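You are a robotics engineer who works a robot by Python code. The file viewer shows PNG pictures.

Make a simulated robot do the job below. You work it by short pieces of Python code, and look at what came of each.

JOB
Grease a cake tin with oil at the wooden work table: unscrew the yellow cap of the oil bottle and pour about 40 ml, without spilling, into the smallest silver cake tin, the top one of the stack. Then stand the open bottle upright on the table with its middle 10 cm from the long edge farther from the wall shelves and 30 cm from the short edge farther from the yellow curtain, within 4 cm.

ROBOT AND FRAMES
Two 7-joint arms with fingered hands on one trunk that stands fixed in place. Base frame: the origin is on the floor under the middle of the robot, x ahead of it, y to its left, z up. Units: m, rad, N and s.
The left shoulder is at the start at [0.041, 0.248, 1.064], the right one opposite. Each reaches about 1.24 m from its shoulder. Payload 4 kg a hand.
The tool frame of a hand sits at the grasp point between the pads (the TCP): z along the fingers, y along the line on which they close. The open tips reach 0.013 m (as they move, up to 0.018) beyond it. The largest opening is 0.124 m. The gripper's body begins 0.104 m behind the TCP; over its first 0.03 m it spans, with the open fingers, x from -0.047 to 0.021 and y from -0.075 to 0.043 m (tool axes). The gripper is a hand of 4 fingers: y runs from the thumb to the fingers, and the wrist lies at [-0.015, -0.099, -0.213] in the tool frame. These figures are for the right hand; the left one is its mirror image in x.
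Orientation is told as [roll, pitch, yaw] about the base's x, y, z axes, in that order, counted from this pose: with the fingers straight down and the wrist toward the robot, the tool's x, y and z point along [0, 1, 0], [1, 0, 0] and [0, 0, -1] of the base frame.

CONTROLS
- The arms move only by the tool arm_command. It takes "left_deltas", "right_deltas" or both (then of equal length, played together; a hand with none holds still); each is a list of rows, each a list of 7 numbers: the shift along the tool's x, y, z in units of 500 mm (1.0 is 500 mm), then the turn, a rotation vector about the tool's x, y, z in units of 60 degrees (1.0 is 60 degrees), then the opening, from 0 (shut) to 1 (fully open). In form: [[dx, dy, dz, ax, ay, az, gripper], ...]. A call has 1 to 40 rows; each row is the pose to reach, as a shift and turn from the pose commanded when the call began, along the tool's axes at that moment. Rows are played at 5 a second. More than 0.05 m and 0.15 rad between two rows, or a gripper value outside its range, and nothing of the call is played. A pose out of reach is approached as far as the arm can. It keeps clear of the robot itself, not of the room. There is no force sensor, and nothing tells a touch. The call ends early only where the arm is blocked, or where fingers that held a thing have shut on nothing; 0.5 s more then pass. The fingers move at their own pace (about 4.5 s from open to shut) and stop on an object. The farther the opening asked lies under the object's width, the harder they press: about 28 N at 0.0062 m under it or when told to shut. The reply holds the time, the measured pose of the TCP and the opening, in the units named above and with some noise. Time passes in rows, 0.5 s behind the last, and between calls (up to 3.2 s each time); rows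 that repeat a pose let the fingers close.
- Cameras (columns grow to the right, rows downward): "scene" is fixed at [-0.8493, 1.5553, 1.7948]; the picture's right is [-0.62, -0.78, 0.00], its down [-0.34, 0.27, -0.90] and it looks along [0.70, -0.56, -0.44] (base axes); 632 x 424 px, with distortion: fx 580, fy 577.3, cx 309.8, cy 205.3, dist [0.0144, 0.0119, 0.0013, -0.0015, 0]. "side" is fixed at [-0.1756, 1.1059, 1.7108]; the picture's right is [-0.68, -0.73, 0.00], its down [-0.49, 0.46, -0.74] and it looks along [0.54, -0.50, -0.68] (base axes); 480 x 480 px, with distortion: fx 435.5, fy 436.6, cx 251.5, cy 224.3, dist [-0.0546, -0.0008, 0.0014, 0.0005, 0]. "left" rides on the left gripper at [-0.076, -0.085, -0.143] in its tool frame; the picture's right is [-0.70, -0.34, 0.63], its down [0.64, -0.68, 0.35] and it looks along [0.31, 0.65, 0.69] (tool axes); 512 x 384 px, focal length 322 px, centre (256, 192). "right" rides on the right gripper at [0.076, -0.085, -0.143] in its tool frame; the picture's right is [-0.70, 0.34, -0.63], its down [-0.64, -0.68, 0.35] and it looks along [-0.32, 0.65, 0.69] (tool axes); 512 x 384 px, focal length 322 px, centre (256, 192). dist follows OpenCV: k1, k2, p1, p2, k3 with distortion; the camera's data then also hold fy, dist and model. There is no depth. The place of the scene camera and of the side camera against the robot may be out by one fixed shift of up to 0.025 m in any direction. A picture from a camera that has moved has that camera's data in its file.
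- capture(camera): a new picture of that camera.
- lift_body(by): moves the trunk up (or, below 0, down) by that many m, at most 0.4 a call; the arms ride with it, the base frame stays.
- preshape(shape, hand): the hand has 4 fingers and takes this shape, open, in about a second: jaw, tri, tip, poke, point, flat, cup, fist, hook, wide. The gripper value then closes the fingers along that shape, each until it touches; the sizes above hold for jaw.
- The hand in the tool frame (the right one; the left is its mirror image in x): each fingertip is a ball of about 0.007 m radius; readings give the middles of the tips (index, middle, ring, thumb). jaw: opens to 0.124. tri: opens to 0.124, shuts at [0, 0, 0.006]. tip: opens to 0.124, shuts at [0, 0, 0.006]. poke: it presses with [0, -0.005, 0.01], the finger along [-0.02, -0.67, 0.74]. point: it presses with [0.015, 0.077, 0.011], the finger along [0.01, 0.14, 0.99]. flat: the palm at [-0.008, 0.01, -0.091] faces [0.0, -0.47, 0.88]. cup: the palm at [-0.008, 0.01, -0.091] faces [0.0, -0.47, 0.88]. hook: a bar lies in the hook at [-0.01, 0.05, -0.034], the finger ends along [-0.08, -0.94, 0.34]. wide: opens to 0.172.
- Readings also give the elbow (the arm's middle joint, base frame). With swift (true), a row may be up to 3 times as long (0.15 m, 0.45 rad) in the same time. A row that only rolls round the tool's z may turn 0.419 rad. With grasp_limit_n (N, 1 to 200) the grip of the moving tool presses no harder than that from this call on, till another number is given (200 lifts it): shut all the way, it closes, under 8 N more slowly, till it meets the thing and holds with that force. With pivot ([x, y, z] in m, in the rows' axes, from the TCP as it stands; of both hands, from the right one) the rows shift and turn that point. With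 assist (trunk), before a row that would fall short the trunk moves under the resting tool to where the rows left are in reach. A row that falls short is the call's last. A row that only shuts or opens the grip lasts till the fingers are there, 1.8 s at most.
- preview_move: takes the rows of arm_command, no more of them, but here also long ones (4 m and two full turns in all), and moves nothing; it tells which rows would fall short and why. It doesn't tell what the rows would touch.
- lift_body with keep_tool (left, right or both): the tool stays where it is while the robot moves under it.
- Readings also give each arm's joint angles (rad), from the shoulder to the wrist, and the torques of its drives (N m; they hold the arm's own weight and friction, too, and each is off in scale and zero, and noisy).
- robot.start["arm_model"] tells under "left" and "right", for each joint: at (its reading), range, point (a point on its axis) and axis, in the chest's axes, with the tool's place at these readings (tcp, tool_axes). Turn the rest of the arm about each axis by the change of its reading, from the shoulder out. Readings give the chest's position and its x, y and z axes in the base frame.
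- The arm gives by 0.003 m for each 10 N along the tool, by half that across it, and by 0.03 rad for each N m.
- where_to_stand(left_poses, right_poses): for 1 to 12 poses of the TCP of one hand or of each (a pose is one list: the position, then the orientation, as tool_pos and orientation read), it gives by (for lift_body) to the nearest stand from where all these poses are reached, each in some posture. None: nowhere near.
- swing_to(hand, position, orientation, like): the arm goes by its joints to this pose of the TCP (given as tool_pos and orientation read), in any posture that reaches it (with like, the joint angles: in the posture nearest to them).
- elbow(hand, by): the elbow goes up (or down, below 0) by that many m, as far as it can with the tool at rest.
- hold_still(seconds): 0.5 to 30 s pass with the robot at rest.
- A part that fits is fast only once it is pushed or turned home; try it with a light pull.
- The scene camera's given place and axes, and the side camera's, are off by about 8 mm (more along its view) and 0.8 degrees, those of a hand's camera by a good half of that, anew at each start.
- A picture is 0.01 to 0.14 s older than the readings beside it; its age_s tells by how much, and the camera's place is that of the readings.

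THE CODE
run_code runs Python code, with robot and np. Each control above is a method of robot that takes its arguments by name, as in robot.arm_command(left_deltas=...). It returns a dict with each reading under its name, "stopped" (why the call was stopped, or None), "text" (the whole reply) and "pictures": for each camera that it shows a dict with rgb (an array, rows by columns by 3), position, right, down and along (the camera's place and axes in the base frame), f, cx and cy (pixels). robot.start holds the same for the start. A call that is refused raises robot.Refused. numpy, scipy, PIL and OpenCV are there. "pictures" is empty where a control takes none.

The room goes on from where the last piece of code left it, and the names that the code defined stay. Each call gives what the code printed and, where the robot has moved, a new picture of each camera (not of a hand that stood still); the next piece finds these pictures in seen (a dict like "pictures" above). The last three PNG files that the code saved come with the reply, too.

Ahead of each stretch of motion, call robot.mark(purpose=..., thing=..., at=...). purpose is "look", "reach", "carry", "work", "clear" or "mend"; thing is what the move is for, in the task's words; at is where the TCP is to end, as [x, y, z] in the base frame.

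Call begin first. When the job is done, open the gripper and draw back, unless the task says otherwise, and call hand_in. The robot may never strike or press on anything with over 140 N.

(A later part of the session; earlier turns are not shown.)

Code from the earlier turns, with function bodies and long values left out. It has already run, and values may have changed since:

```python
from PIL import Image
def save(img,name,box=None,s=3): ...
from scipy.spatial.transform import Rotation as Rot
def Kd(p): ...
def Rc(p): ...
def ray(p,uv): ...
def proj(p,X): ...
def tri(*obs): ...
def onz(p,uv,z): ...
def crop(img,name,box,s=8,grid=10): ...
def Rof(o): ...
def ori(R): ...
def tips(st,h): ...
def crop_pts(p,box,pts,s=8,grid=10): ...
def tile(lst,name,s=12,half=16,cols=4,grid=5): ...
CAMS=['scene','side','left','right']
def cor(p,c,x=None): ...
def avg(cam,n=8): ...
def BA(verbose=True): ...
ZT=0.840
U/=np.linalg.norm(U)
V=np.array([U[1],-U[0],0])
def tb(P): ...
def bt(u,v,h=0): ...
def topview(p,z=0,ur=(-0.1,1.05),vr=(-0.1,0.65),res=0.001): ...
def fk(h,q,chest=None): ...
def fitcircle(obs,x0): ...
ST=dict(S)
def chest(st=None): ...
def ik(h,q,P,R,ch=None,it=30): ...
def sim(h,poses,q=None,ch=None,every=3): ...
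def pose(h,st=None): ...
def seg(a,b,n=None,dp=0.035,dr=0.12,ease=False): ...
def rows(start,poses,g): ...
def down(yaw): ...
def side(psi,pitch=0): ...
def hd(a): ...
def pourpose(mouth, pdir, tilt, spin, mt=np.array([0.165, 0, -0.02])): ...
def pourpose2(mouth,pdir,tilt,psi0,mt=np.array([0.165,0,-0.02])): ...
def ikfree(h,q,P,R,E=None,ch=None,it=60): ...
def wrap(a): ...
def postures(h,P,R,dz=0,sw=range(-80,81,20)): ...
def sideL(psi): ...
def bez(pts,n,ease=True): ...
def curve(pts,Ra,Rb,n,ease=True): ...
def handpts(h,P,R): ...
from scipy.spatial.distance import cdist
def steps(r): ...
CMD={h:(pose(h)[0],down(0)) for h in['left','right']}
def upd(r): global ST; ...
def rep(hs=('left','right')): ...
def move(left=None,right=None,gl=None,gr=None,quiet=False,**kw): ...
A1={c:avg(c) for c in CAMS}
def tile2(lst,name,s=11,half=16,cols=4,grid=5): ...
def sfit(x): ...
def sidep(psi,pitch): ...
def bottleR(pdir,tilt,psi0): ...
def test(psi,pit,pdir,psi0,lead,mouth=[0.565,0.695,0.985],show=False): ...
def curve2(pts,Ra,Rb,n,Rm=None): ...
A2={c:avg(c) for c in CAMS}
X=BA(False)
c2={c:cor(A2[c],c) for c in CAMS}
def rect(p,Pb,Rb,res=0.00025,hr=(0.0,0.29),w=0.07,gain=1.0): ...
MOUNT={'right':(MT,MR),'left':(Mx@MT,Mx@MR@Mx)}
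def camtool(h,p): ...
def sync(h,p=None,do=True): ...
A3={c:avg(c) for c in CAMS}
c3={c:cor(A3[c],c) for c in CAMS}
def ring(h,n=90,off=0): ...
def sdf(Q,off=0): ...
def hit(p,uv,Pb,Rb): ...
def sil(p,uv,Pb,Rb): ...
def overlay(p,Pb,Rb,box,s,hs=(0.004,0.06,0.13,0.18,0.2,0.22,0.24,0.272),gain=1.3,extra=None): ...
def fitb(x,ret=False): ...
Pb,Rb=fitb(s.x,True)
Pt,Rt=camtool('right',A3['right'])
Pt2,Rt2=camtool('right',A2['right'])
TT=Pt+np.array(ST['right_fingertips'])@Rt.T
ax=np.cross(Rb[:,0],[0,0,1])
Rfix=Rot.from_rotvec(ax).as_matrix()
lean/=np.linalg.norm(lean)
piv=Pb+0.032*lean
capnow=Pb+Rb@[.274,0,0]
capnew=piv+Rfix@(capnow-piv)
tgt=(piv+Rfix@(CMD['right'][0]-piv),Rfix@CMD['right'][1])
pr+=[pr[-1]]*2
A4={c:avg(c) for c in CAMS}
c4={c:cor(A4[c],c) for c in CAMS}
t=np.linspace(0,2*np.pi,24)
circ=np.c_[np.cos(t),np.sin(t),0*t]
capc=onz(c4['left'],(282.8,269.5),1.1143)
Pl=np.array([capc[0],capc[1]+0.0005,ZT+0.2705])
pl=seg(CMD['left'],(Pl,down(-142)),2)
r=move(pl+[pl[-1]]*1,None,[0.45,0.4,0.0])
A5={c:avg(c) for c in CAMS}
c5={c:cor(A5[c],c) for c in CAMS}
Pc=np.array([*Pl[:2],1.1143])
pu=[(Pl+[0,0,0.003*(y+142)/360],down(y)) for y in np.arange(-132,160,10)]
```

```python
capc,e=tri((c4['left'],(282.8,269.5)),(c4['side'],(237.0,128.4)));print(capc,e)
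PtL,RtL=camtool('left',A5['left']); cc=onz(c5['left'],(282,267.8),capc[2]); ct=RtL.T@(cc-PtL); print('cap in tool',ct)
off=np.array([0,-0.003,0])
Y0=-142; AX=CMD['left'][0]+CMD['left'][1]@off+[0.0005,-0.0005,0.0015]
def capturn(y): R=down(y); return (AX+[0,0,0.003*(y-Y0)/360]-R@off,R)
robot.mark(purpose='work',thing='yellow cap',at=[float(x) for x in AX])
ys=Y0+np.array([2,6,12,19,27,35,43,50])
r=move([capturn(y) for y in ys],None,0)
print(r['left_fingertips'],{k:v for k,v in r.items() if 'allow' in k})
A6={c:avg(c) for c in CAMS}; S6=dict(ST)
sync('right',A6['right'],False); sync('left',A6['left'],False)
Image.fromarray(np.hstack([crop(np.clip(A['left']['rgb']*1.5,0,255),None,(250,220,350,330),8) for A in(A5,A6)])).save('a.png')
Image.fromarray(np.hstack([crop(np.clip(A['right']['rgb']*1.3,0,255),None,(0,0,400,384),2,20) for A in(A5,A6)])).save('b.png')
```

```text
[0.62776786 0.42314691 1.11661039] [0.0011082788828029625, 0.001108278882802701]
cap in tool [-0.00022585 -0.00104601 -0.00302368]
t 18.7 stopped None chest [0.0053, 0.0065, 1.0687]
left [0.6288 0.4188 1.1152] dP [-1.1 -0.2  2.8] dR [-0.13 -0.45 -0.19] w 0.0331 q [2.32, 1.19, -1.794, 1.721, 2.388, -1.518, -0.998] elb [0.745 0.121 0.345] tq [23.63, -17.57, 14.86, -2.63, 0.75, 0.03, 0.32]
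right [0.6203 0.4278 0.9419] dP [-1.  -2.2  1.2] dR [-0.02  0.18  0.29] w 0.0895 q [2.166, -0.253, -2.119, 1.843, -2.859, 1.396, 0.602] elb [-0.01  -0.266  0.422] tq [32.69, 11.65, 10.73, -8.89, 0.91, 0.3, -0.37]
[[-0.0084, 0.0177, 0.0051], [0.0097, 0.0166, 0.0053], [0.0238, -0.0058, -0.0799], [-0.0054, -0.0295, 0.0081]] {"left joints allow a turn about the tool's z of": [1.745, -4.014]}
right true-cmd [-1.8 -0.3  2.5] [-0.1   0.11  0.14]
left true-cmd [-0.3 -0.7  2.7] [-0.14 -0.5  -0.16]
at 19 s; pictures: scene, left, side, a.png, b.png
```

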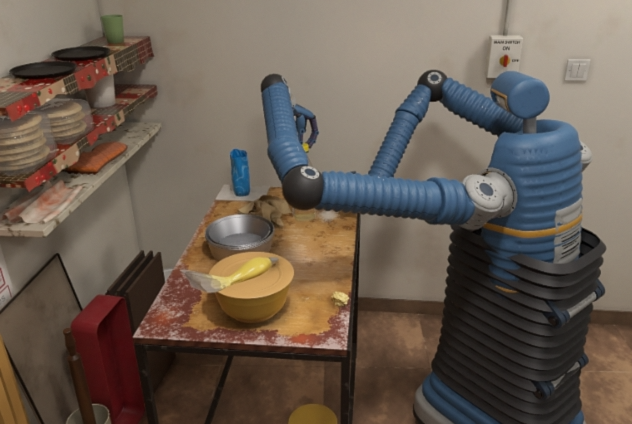

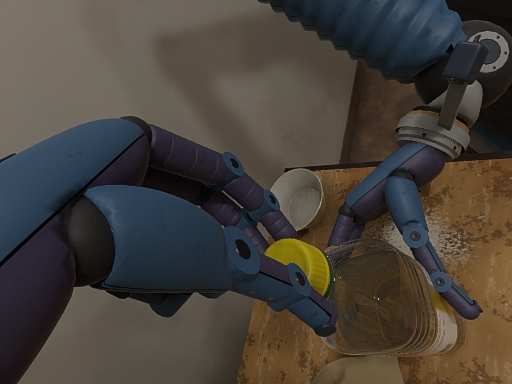

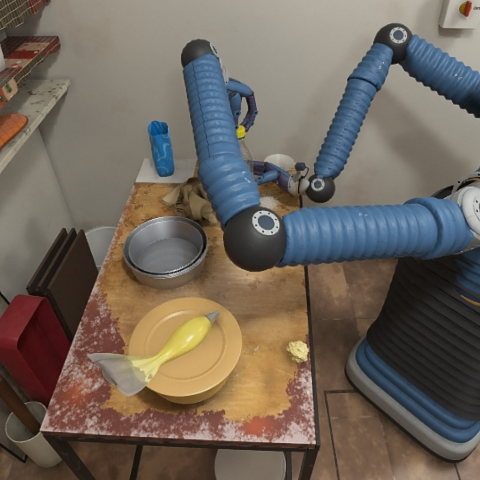

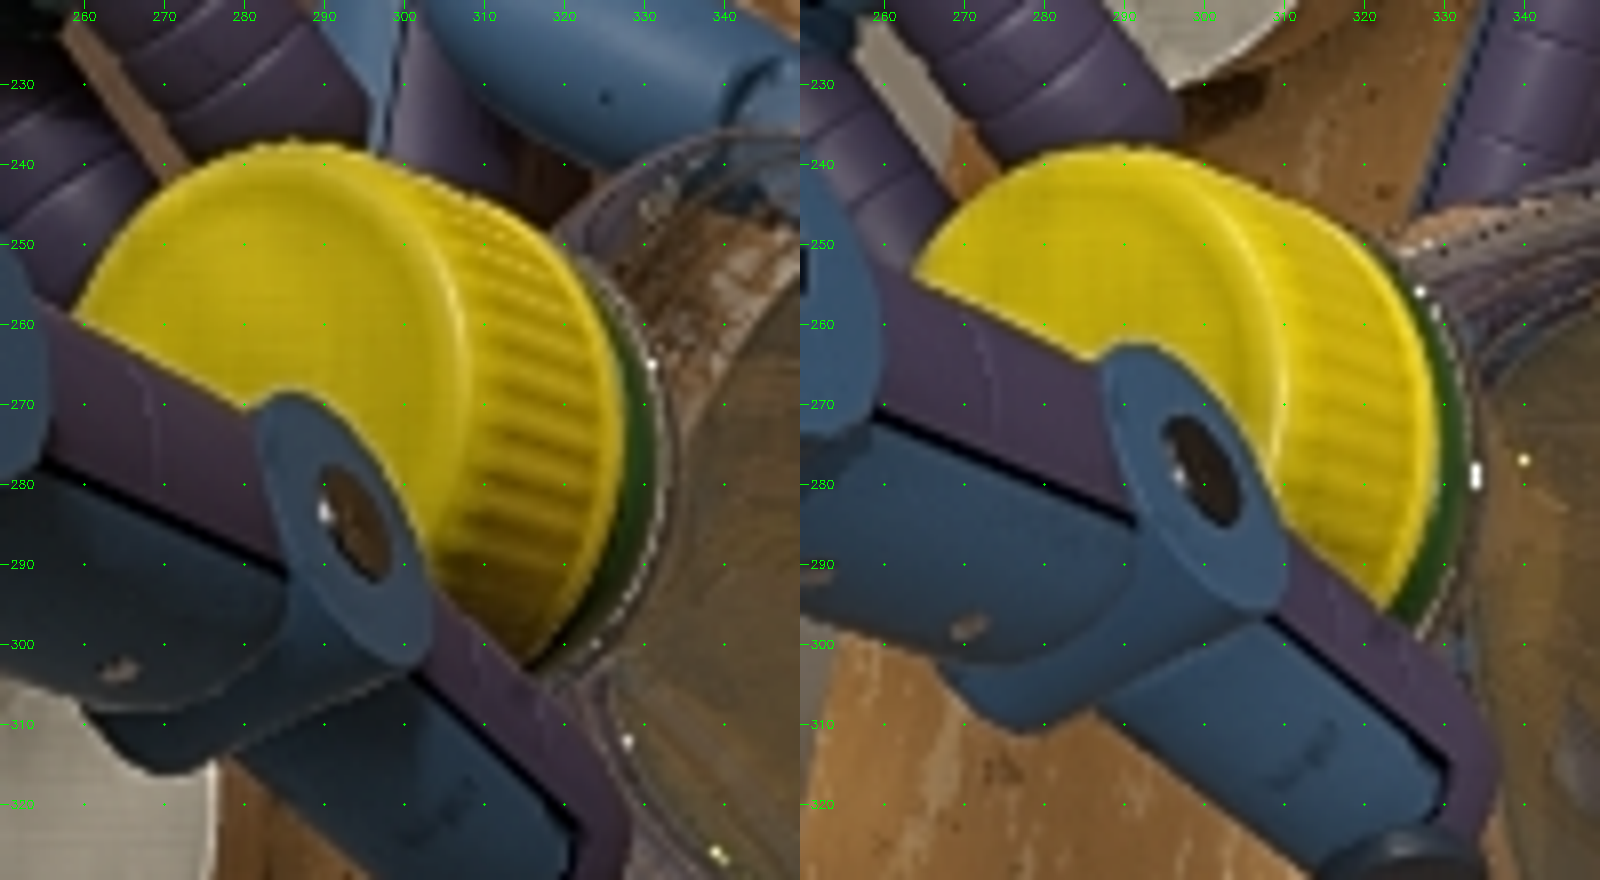

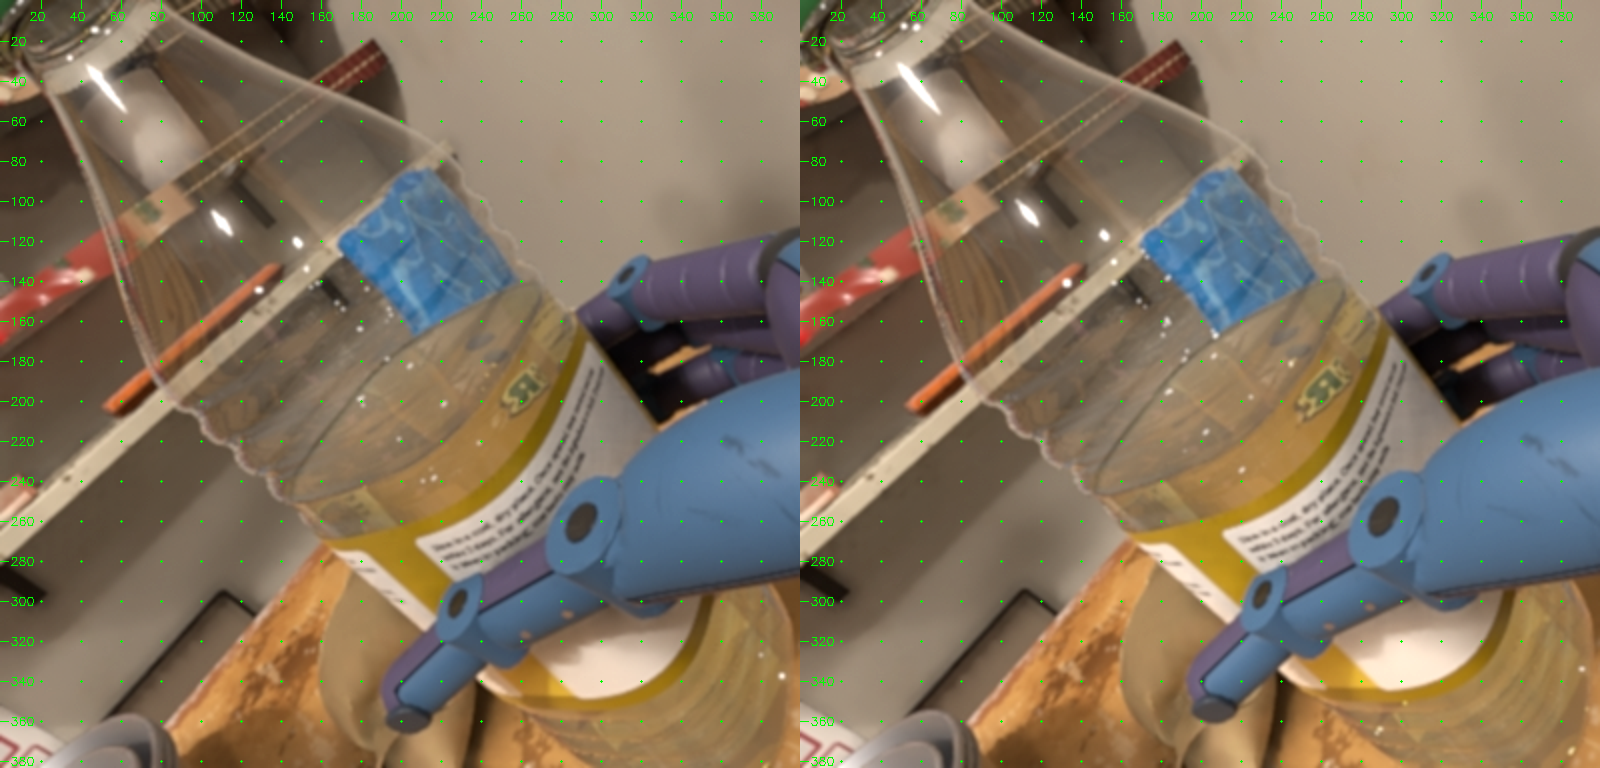

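```python
def rows(start,poses,g):
    P,R=start; g=np.broadcast_to(g,(len(poses),)); out=[]; prev=np.zeros(3)
    for p,gg in zip(poses,g):
        v=Rot.from_matrix(R.T@p[1]).as_rotvec(); n=np.linalg.norm(v)
        if n>1e-6:
            v2=v*(1-2*np.pi/n)
            if np.linalg.norm(v2-prev)<np.linalg.norm(v-prev): v=v2
        prev=v
        out.append([float(x) for x in np.r_[R.T@(np.array(p[0])-P)/0.5,v/(np.pi/3),gg]])
    return out
AX=AX+[0,0.0005,0]; off=np.array([0,-0.002,0])
for yend in [140,134,128,120]:
    n=int(np.ceil((yend+92)/8.3))+1
    w=np.r_[0.5,np.ones(n-2),0.5]; ys=-92+(yend+92)*np.cumsum(w)/w.sum()
    tx=robot.preview_move(left_deltas=rows(CMD['left'],[capturn(y) for y in ys],0))['text'].split('\n')[0]; print(yend,n,tx[:200])
    if tx.startswith('every'): break
robot.mark(purpose='work',thing='yellow cap',at=[float(x) for x in AX])
r=move([capturn(y) for y in ys],None,0)
print(r['left_fingertips'],{k:v for k,v in r.items() if 'allow' in k})
A7={c:avg(c) for c in CAMS}; S7=dict(ST)
sync('right',A7['right'],False); sync('left',A7['left'],False)
Image.fromarray(np.hstack([crop(np.clip(A['left']['rgb']*1.5,0,255),None,(250,220,350,330),8) for A in(A6,A7)])).save('a.png')
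Image.fromarray(np.hstack([crop(np.clip(A['right']['rgb']*1.3,0,255),None,(0,0,400,384),2,20) for A in(A6,A7)])).save('b.png')
Image.fromarray(np.hstack([crop(A1['side']['rgb'],None,(220,115,260,150),14),crop(A7['side']['rgb'],None,(220,115,260,150),14),crop(A7['scene']['rgb'],None,(283,130,323,165),14)])).save('c.png')
```

```text
140 29 every row is in reach
t 25.0 stopped None chest [0.0059, 0.0048, 1.0685]
left [0.6277 0.4238 1.1184] dP [-0.8  0.1  4. ] dR [-0.08 -0.54 -0.08] w 0.0327 q [2.777, 0.714, -2.539, 1.724, 2.175, -2.016, 2.991] elb [0.612 0.043 0.563] tq [25.82, -16.62, 11.5, -8.16, -0.22, -0.47, 0.04]
right [0.62   0.428  0.9423] dP [-1.3 -2.   1.6] dR [-0.02 -0.08  0.18] w 0.0904 q [2.168, -0.257, -2.119, 1.838, -2.859, 1.396, 0.599] elb [-0.01  -0.263  0.42 ] tq [34.48, 10.09, 12.72, -6.12, -0.03, 0.25, -0.2]
[[-0.0082, 0.0167, 0.0052], [0.0085, 0.0183, 0.0061], [0.0238, -0.0058, -0.0799], [0.0002, -0.0306, 0.0068]] {"left joints allow a turn about the tool's z of": [5.585, 0.0]}
right true-cmd [-0.4 -0.1  0.6] [-0.13 -0.06  0.22]
left true-cmd [-0.2  0.4  3.1] [-0.11 -0.47 -0.1 ]
at 25 s; pictures: scene, left, side, a.png, b.png, c.png
```

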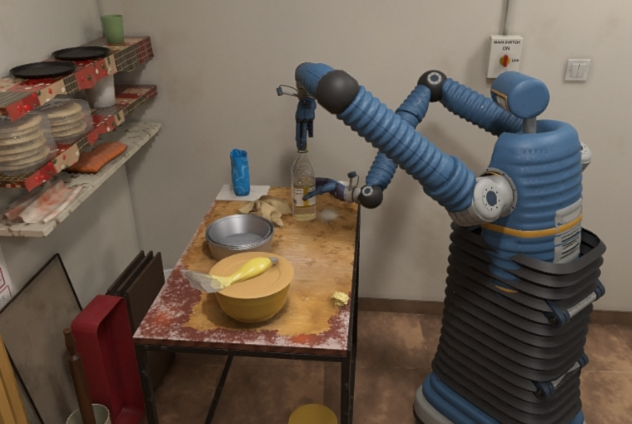

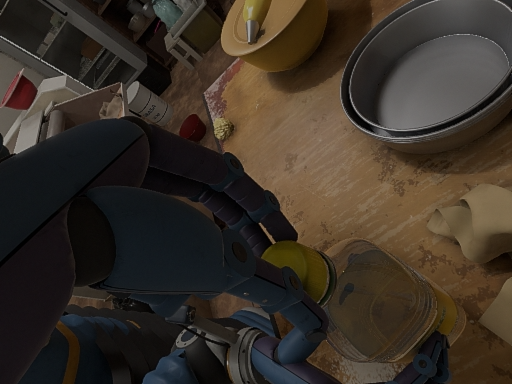

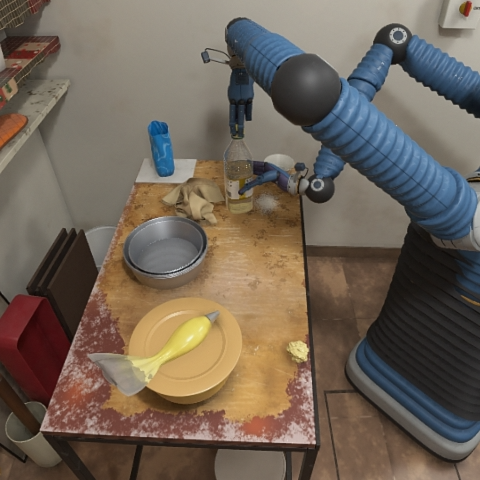

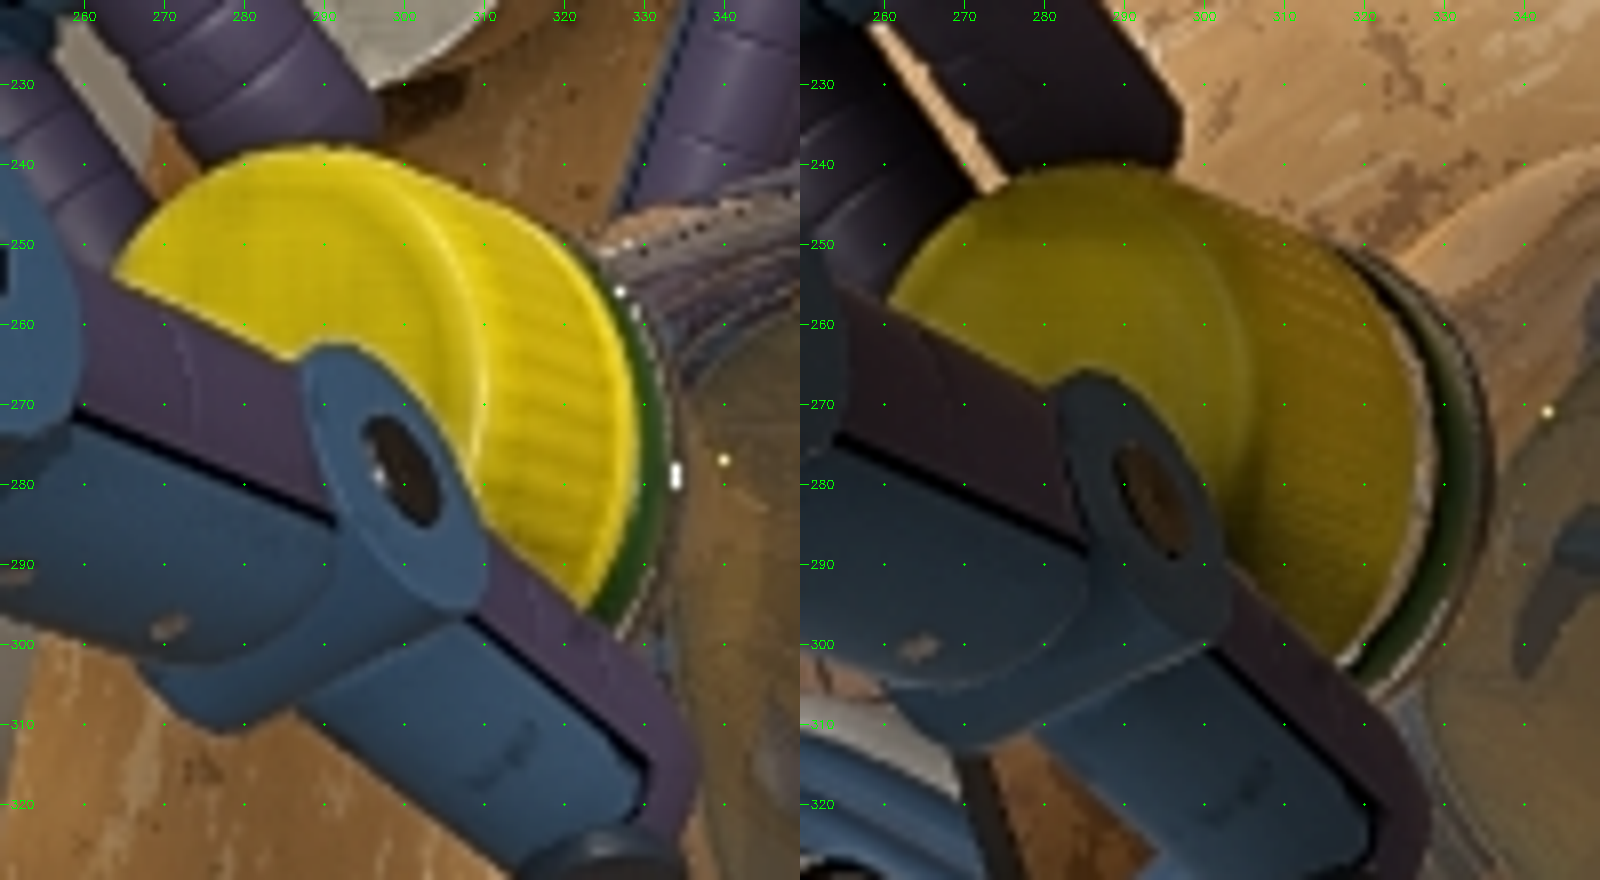

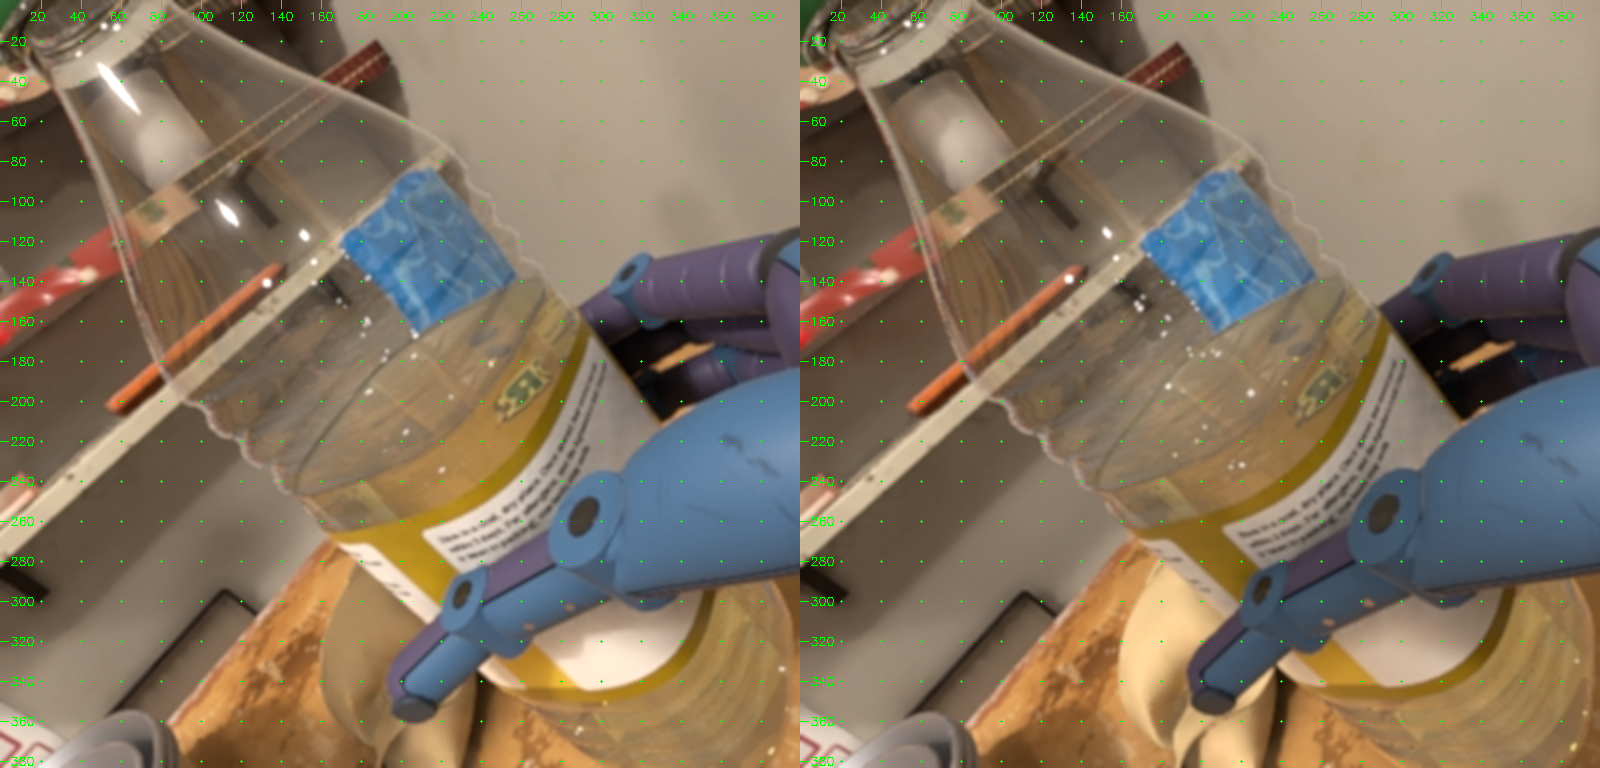

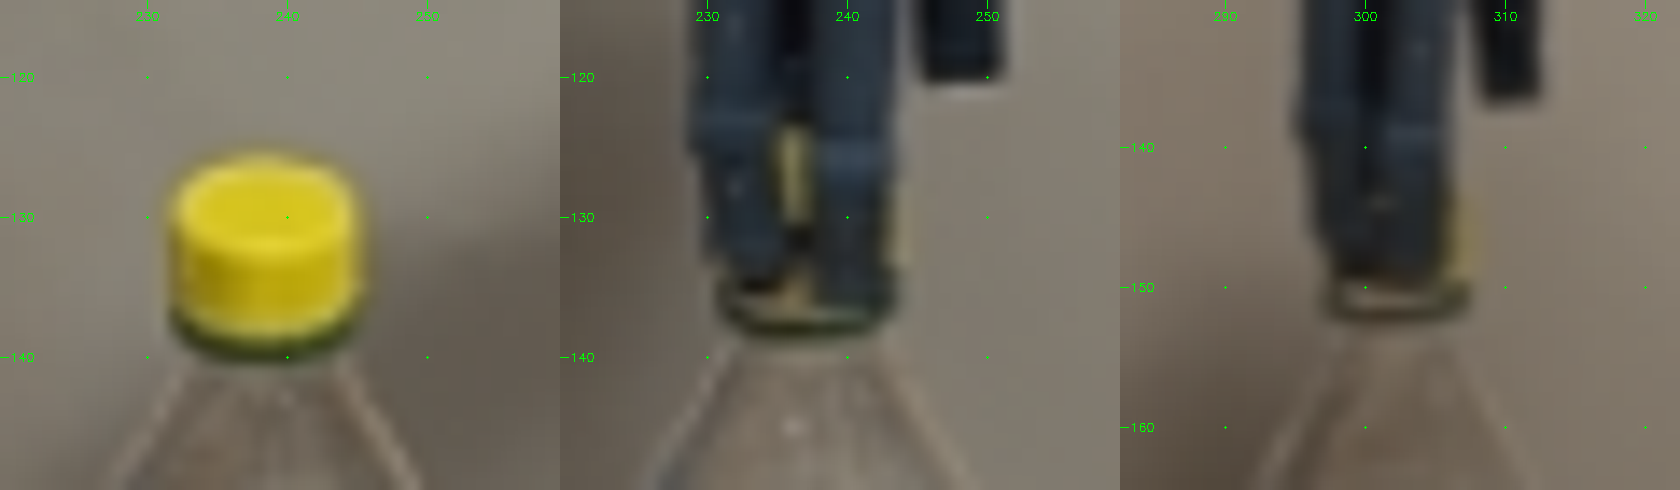

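```python
P,R=CMD['left']
robot.mark(purpose='work',thing='yellow cap',at=[float(x) for x in P+[0,0,.007]])
print(robot.preview_move(left_deltas=rows(CMD['left'],[(P+[0,0,z],R) for z in(.003,.007,.02,.035)],0))['text'])
r=move([(P+[0,0,z],R) for z in(.003,.007)],None,0)
print(r['left_fingertips'])
A8={c:avg(c) for c in CAMS}; S8=dict(ST)
sync('right',A8['right'],False); sync('left',A8['left'],False)
Image.fromarray(np.hstack([crop(np.clip(A['left']['rgb']*1.8,0,255),None,(250,220,370,330),7) for A in(A7,A8)])).save('a.png')
Image.fromarray(np.hstack([crop(A7['side']['rgb'],None,(220,115,260,220),9),crop(A8['side']['rgb'],None,(220,115,260,220),9),crop(A7['scene']['rgb'],None,(283,125,323,230),9),crop(A8['scene']['rgb'],None,(283,125,323,230),9)])).save('c.png')
```

```text
left hand would fall short: row 3, 4 (row 3: joint 3, 6 at its end (1 is at the shoulder); short by 0.007 m and 0.0 rad; another posture of the arm reaches the last pose; with assist the robot looks for a place from which the rows are in reach)
left fingertips at the last pose, as now bent (base frame): [[0.62, 0.441, 1.146], [0.608, 0.429, 1.145], [0.616, 0.401, 1.231], [0.65, 0.404, 1.144]]
t 25.9 stopped None chest [0.0063, 0.0049, 1.068]
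left [0.6269 0.4227 1.1229] dP [-1.6 -1.   1.5] dR [-0.22 -0.26 -0.14] w 0.0325 q [2.794, 0.698, -2.559, 1.719, 2.19, -2.012, 2.974] elb [0.61  0.038 0.567] tq [27.98, -18.69, 13.15, -9.95, -0.06, -0.47, -0.02]
right [0.6202 0.4277 0.9422] dP [-1.1 -2.3  1.5] dR [-0.02 -0.08  0.07] w 0.0902 q [2.168, -0.255, -2.119, 1.84, -2.859, 1.398, 0.599] elb [-0.01  -0.263  0.42 ] tq [34.52, 8.95, 13.13, -8.01, -0.12, 0.16, -0.22]
[[-0.0082, 0.0167, 0.0052], [0.0085, 0.0183, 0.0061], [0.0238, -0.0058, -0.0799], [-0.0003, -0.03, 0.0077]]
right true-cmd [-0.2 -0.4  0.6] [-0.13 -0.02  0.14]
left true-cmd [ 0.4 -1.9  2.3] [-0.34 -0.2  -0.22]
at 26 s; pictures: scene, left, side, a.png, c.png
```

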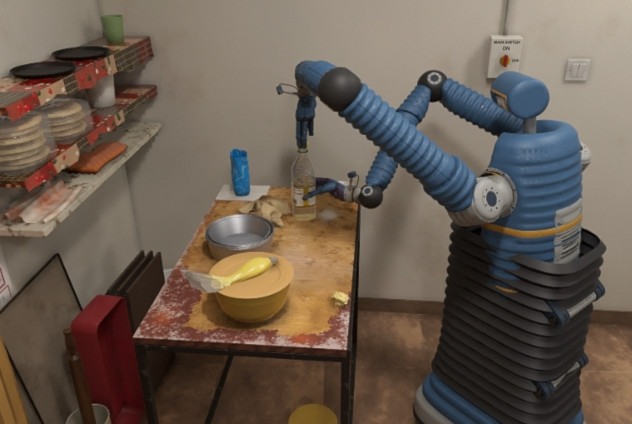

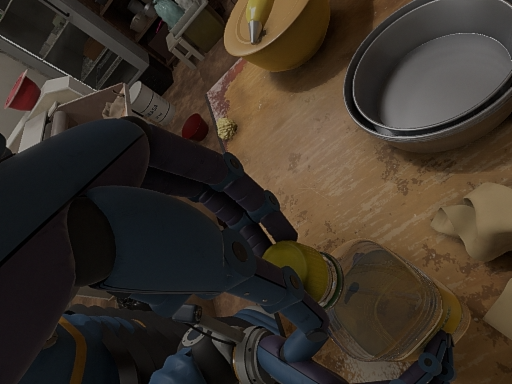

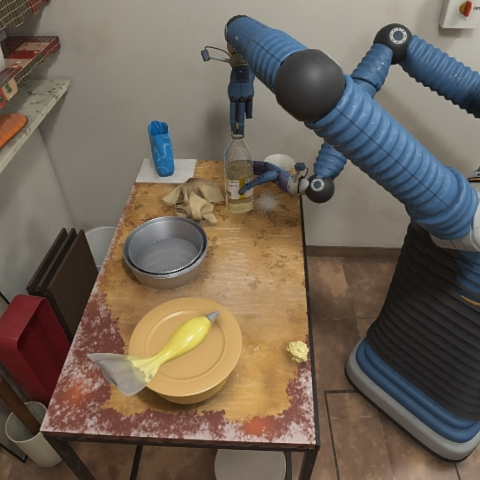

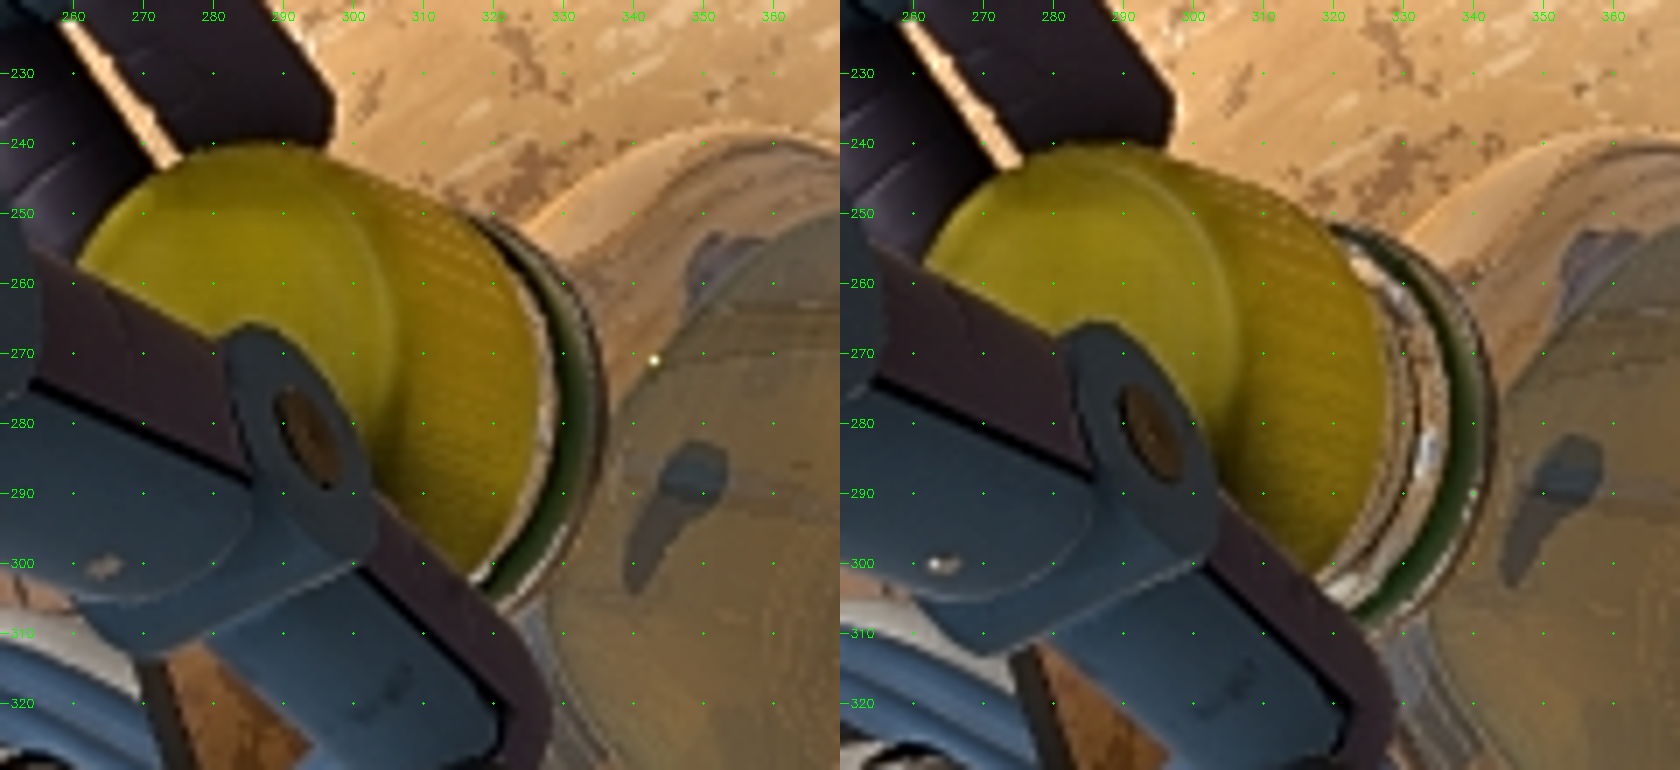

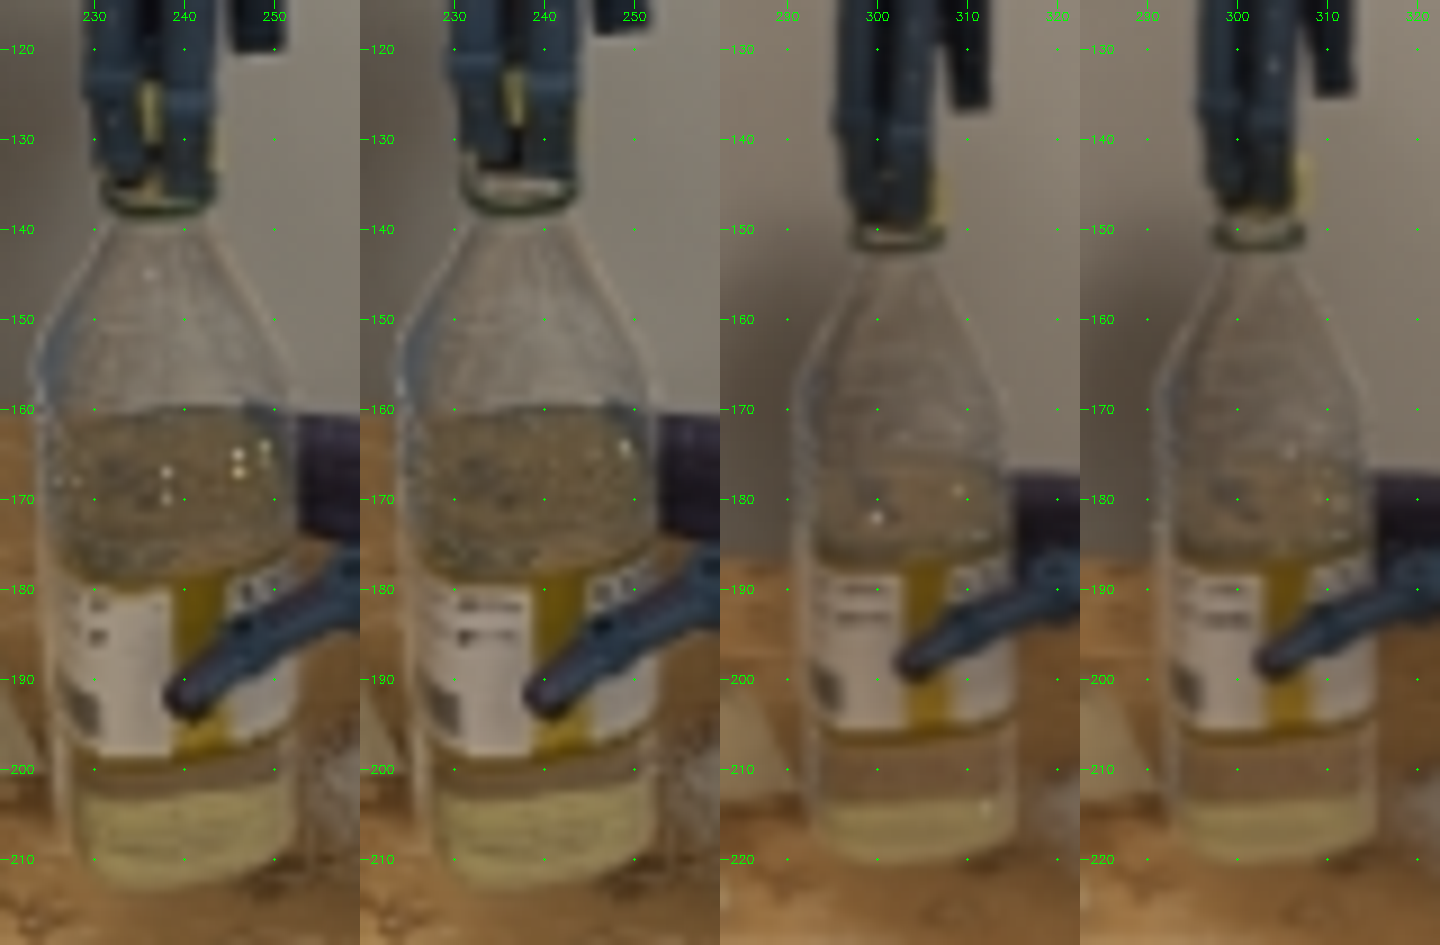

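```python
sync('left',A8['left'])
P,R=CMD['left']
CAPPL=bt(0.655,0.10,0.0165); YE=5
pl=[(P+[0,0,.008],down(137)),(P+[0,0,.02],down(131))]
P1=pl[-1][0]; n=18
w=np.r_[np.ones(n-5),0.9,0.7,0.4,0.15,0.0]; ys=131+(YE-131)*np.cumsum(w)/w.sum()
w2=np.r_[0.3,0.6,0.9,np.ones(n-8),0.9,0.7,0.5,0.3,0.12]; ss=np.cumsum(w2)/w2.sum()
def bz(pts,s):
    P=[np.array(p,float) for p in pts]
    while len(P)>1: P=[a*(1-s)+b*s for a,b in zip(P[:-1],P[1:])]
    return P[0]
pl+=[(bz([P1,P1+[0,0,.04]+0.12*U,CAPPL+[0,0,0.22],CAPPL],s),down(y)) for s,y in zip(ss,ys)]
print(steps(rows(CMD['left'],pl,0)))
print([round(cdist(handpts('right',*CMD['right']),handpts('left',*l)).min(),2).item() for l in pl])
q=sim('left',pl,every=3)
VIEW=(bt(0.68,0.33,0.215),Rof([0,np.radians(-12),np.radians(-40)]))
pv=curve2([CAPPL,CAPPL+[0,0,.2],VIEW[0]],down(YE),VIEW[1],14)
q=sim('left',pv,q,every=4)
print(robot.preview_move(left_deltas=rows(CMD['left'],pl+pv,0))['text'])
def vcam(h,P,R):
    t,m=MOUNT[h]; p=dict(A8[h]); p['position']=P+R@t; p['right'],p['down'],p['along']=m@R.T; return cor(p,h)
vc=vcam('left',*VIEW); print(tb(vc['position']),proj(vc,[[0.565,0.695,0.98],[0.58,0.72,0.85],bt(.51,.2,.12),bt(.52,.07,.1),bt(.5,.46,.07)]))
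```

```text
left true-cmd [ 0.4 -1.9  2.3] [-0.34 -0.2  -0.22]
(np.float64(0.04259643496967438), np.float64(0.14515609620546954))
[0.16, 0.17, 0.18, 0.2, 0.18, 0.16, 0.14, 0.14, 0.15, 0.18, 0.21, 0.24, 0.25, 0.27, 0.27, 0.28, 0.28, 0.28, 0.28, 0.28]
0 err 0.004 [ 2.78  0.68 -2.56  1.68  2.16 -2.01  2.9 ] elb [0.27 0.56 1.41] [0.6  0.04 0.57] wr [0.15 0.18 0.51]
3 err 0.000 [ 2.86  0.75 -2.53  1.79  1.94 -1.98  2.54] elb [0.23 0.59 1.41] [0.65 0.03 0.57] wr [0.18 0.14 0.53]
6 err 0.037 [ 2.92  1.05 -2.42  2.01  1.62 -1.97  2.16] elb [0.17 0.69 1.31] [0.77 0.05 0.47] wr [0.29 0.11 0.51]
9 err 0.065 [ 2.92  1.54 -2.18  2.26  1.3  -1.97  1.57] elb [0.08 0.77 1.1 ] [0.89 0.05 0.26] wr [0.46 0.07 0.47]
12 err 0.000 [ 1.58  2.05 -0.96  2.44  1.41 -1.53  1.09] elb [-0.17  0.72  1.12] [ 1.03 -0.16  0.28] wr [0.6  0.02 0.41]
15 err 0.000 [ 1.69  2.33 -1.33  2.46  1.48 -1.1   0.47] elb [-0.29  0.65  1.08] [ 1.07 -0.29  0.24] wr [0.7  0.02 0.31]
18 err 0.000 [ 1.71  2.37 -1.52  2.44  1.49 -0.96  0.19] elb [-0.31  0.64  1.07] [ 1.07 -0.31  0.23] wr [0.73 0.03 0.24]
19 err 0.000 [ 1.71  2.37 -1.53  2.44  1.48 -0.95  0.19] elb [-0.31  0.64  1.07] [ 1.07 -0.31  0.23] wr [0.73 0.03 0.24]
0 err 0.000 [ 1.72  2.37 -1.52  2.43  1.51 -0.96  0.17] elb [-0.31  0.64  1.07] [ 1.07 -0.32  0.23] wr [0.73 0.03 0.24]
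4 err 0.000 [ 1.77  2.32 -1.33  2.31  1.85 -1.1  -0.14] elb [-0.29  0.65  1.06] [ 1.07 -0.29  0.22] wr [0.76 0.06 0.33]
8 err 0.000 [ 1.84  2.1  -1.26  1.97  2.12 -1.31 -0.55] elb [-0.19  0.71  1.05] [ 1.04 -0.18  0.21] wr [0.8  0.19 0.4 ]
12 err 0.000 [ 1.87  1.9  -1.29  1.61  2.22 -1.46 -0.87] elb [-0.1   0.75  1.05] [ 1.   -0.09  0.21] wr [0.83 0.32 0.41]
13 err 0.000 [ 1.87  1.89 -1.29  1.59  2.23 -1.47 -0.89] elb [-0.09  0.75  1.05] [ 1.   -0.08  0.21] wr [0.83 0.33 0.41]
left hand would fall short: row 6, 7, 8, 9, 10, 11, 12, 13, 14, 15, 16, 17, 18, 19, 20, 21, 22, 23, 24 (row 6: joint 1, 6 at its end (1 is at the shoulder); short by 0.007 m and 0.017 rad; another posture of the arm reaches the last pose; with assist the robot looks for a place from which the rows are in reach)
left fingertips at the last pose, as now bent (base frame): [[0.43, 0.807, 1.055], [0.442, 0.819, 1.054], [0.421, 0.858, 1.134], [0.402, 0.843, 1.043]]
[0.78315252 0.24999151 0.34001896] [[287.96848343 155.81222078]
 [334.08576402 224.2178114 ]
 [415.98794949  87.18867757]
 [579.25161107  -6.61254781]
 [254.98675421 244.57170872]]
at 26 s; pictures: scene, side
```

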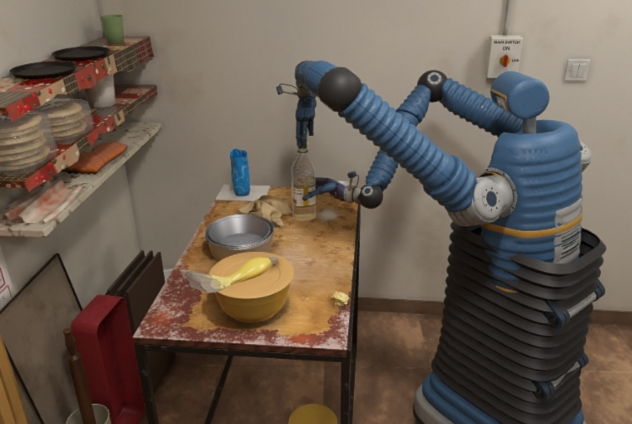

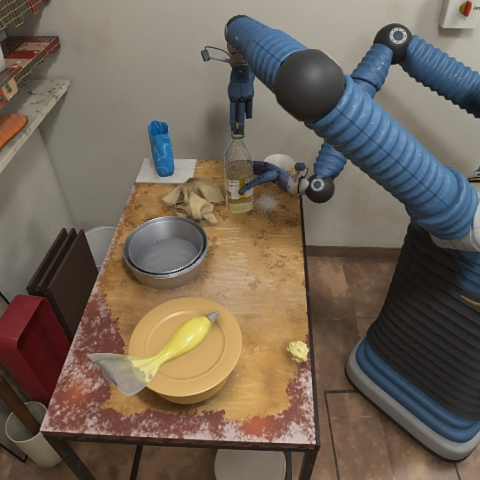

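```python
CAPPL=bt(0.625,0.15,0.0165); YE=-15
def plan(lag):
    pl=[(P+[0,0,.008],down(136)),(P+[0,0,.02],down(128))]
    P1=pl[-1][0]; n=22
    w=np.r_[np.ones(n-7),0.9,0.7,0.4,0.15,0,0,0]; ys=128+(YE-128)*np.cumsum(w)/w.sum()
    w2=np.r_[np.linspace(0,1,lag+1)[1:]**1.5,np.ones(n-lag-5),0.9,0.7,0.5,0.3,0.12]; ss=np.cumsum(w2)/w2.sum()
    return pl+[(bz([P1,P1+[0,0,.015]+0.14*U+0.04*V,CAPPL+[0,0,0.2],CAPPL],s),down(y)) for s,y in zip(ss,ys)]
for lag in[8,11]:
    pl=plan(lag)
    print(steps(rows(CMD['left'],pl,0)))
    print([round(cdist(handpts('right',*CMD['right']),handpts('left',*l)).min(),2).item() for l in pl])
    q=sim('left',pl,every=3)
    pv=curve2([CAPPL,CAPPL+[0,0,.2],VIEW[0]],down(YE),VIEW[1],12)
    print(robot.preview_move(left_deltas=rows(CMD['left'],pl+pv,0))['text'])
```

```text
(np.float64(0.0359262133910563), np.float64(0.14552891139078233))
[0.16, 0.17, 0.18, 0.19, 0.19, 0.18, 0.17, 0.16, 0.15, 0.15, 0.15, 0.17, 0.2, 0.22, 0.21, 0.21, 0.21, 0.21, 0.22, 0.23, 0.23, 0.23, 0.24, 0.24]
0 err 0.003 [ 2.78  0.68 -2.56  1.68  2.15 -2.01  2.88] elb [0.27 0.56 1.41] [0.6  0.04 0.57] wr [0.15 0.18 0.51]
3 err 0.000 [ 2.83  0.72 -2.52  1.78  1.92 -1.95  2.51] elb [0.25 0.58 1.41] [0.63 0.03 0.57] wr [0.17 0.14 0.52]
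6 err 0.000 [ 2.91  0.86 -2.49  1.91  1.7  -1.85  2.13] elb [0.2  0.63 1.38] [0.7  0.03 0.54] wr [0.23 0.11 0.52]
9 err 0.000 [ 2.9   1.22 -2.29  2.08  1.42 -1.89  1.67] elb [0.14 0.73 1.24] [0.81 0.06 0.4 ] wr [0.35 0.1  0.51]
12 err 0.000 [ 2.95  1.6  -2.16  2.23  1.31 -1.86  1.1 ] elb [0.06 0.77 1.07] [0.9  0.04 0.23] wr [0.49 0.09 0.48]
15 err 0.000 [ 2.95  1.95 -2.01  2.29  1.37 -1.83  0.5 ] elb [0.   0.74 0.91] [ 0.93 -0.02  0.07] wr [0.61 0.09 0.41]
18 err 0.000 [ 2.92  2.21 -1.95  2.28  1.48 -1.82 -0.02] elb [-0.05  0.69  0.79] [ 0.92 -0.1  -0.05] wr [0.7  0.1  0.33]
21 err 0.000 [ 2.87  2.36 -1.98  2.28  1.44 -1.79 -0.21] elb [-0.09  0.64  0.74] [ 0.91 -0.16 -0.1 ] wr [0.72 0.11 0.25]
23 err 0.000 [ 2.86  2.39 -1.99  2.28  1.41 -1.77 -0.24] elb [-0.09  0.63  0.73] [ 0.91 -0.17 -0.11] wr [0.72 0.11 0.24]
every row is in reach
left fingertips at the last pose, as now bent (base frame): [[0.43, 0.807, 1.055], [0.442, 0.819, 1.054], [0.421, 0.858, 1.134], [0.402, 0.843, 1.043]]
(np.float64(0.04072925070013255), np.float64(0.14552891139078233))
[0.16, 0.17, 0.18, 0.19, 0.2, 0.18, 0.17, 0.16, 0.15, 0.15, 0.15, 0.16, 0.18, 0.21, 0.21, 0.21, 0.21, 0.21, 0.21, 0.22, 0.23, 0.23, 0.24, 0.24]
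0 err 0.003 [ 2.78  0.68 -2.56  1.68  2.15 -2.01  2.88] elb [0.27 0.56 1.41] [0.6  0.04 0.57] wr [0.15 0.18 0.51]
3 err 0.000 [ 2.83  0.72 -2.51  1.77  1.93 -1.95  2.51] elb [0.25 0.58 1.41] [0.63 0.03 0.57] wr [0.16 0.14 0.52]
6 err 0.000 [ 2.89  0.84 -2.48  1.9   1.71 -1.85  2.14] elb [0.21 0.62 1.39] [0.69 0.04 0.55] wr [0.22 0.11 0.52]
9 err 0.000 [ 2.92  1.11 -2.36  2.04  1.48 -1.81  1.72] elb [0.16 0.7  1.29] [0.79 0.06 0.45] wr [0.31 0.1  0.52]
12 err 0.000 [ 2.92  1.5  -2.17  2.18  1.34 -1.81  1.17] elb [0.08 0.77 1.12] [0.88 0.05 0.28] wr [0.45 0.09 0.49]
15 err 0.000 [ 2.94  1.88 -2.03  2.27  1.39 -1.8   0.55] elb [0.01 0.75 0.94] [ 0.92 -0.01  0.1 ] wr [0.59 0.1  0.43]
18 err 0.000 [ 2.92  2.19 -1.95  2.27  1.5  -1.82  0.  ] elb [-0.05  0.69  0.81] [ 0.92 -0.09 -0.03] wr [0.69 0.11 0.34]
21 err 0.000 [ 2.87  2.35 -1.98  2.28  1.44 -1.78 -0.21] elb [-0.09  0.64  0.75] [ 0.92 -0.16 -0.09] wr [0.72 0.11 0.25]
23 err 0.000 [ 2.86  2.38 -1.99  2.28  1.42 -1.76 -0.24] elb [-0.1   0.63  0.74] [ 0.91 -0.17 -0.1 ] wr [0.72 0.11 0.24]
every row is in reach
left fingertips at the last pose, as now bent (base frame): [[0.43, 0.807, 1.055], [0.442, 0.819, 1.054], [0.421, 0.858, 1.134], [0.402, 0.843, 1.043]]
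at 26 s; pictures: scene, side
```

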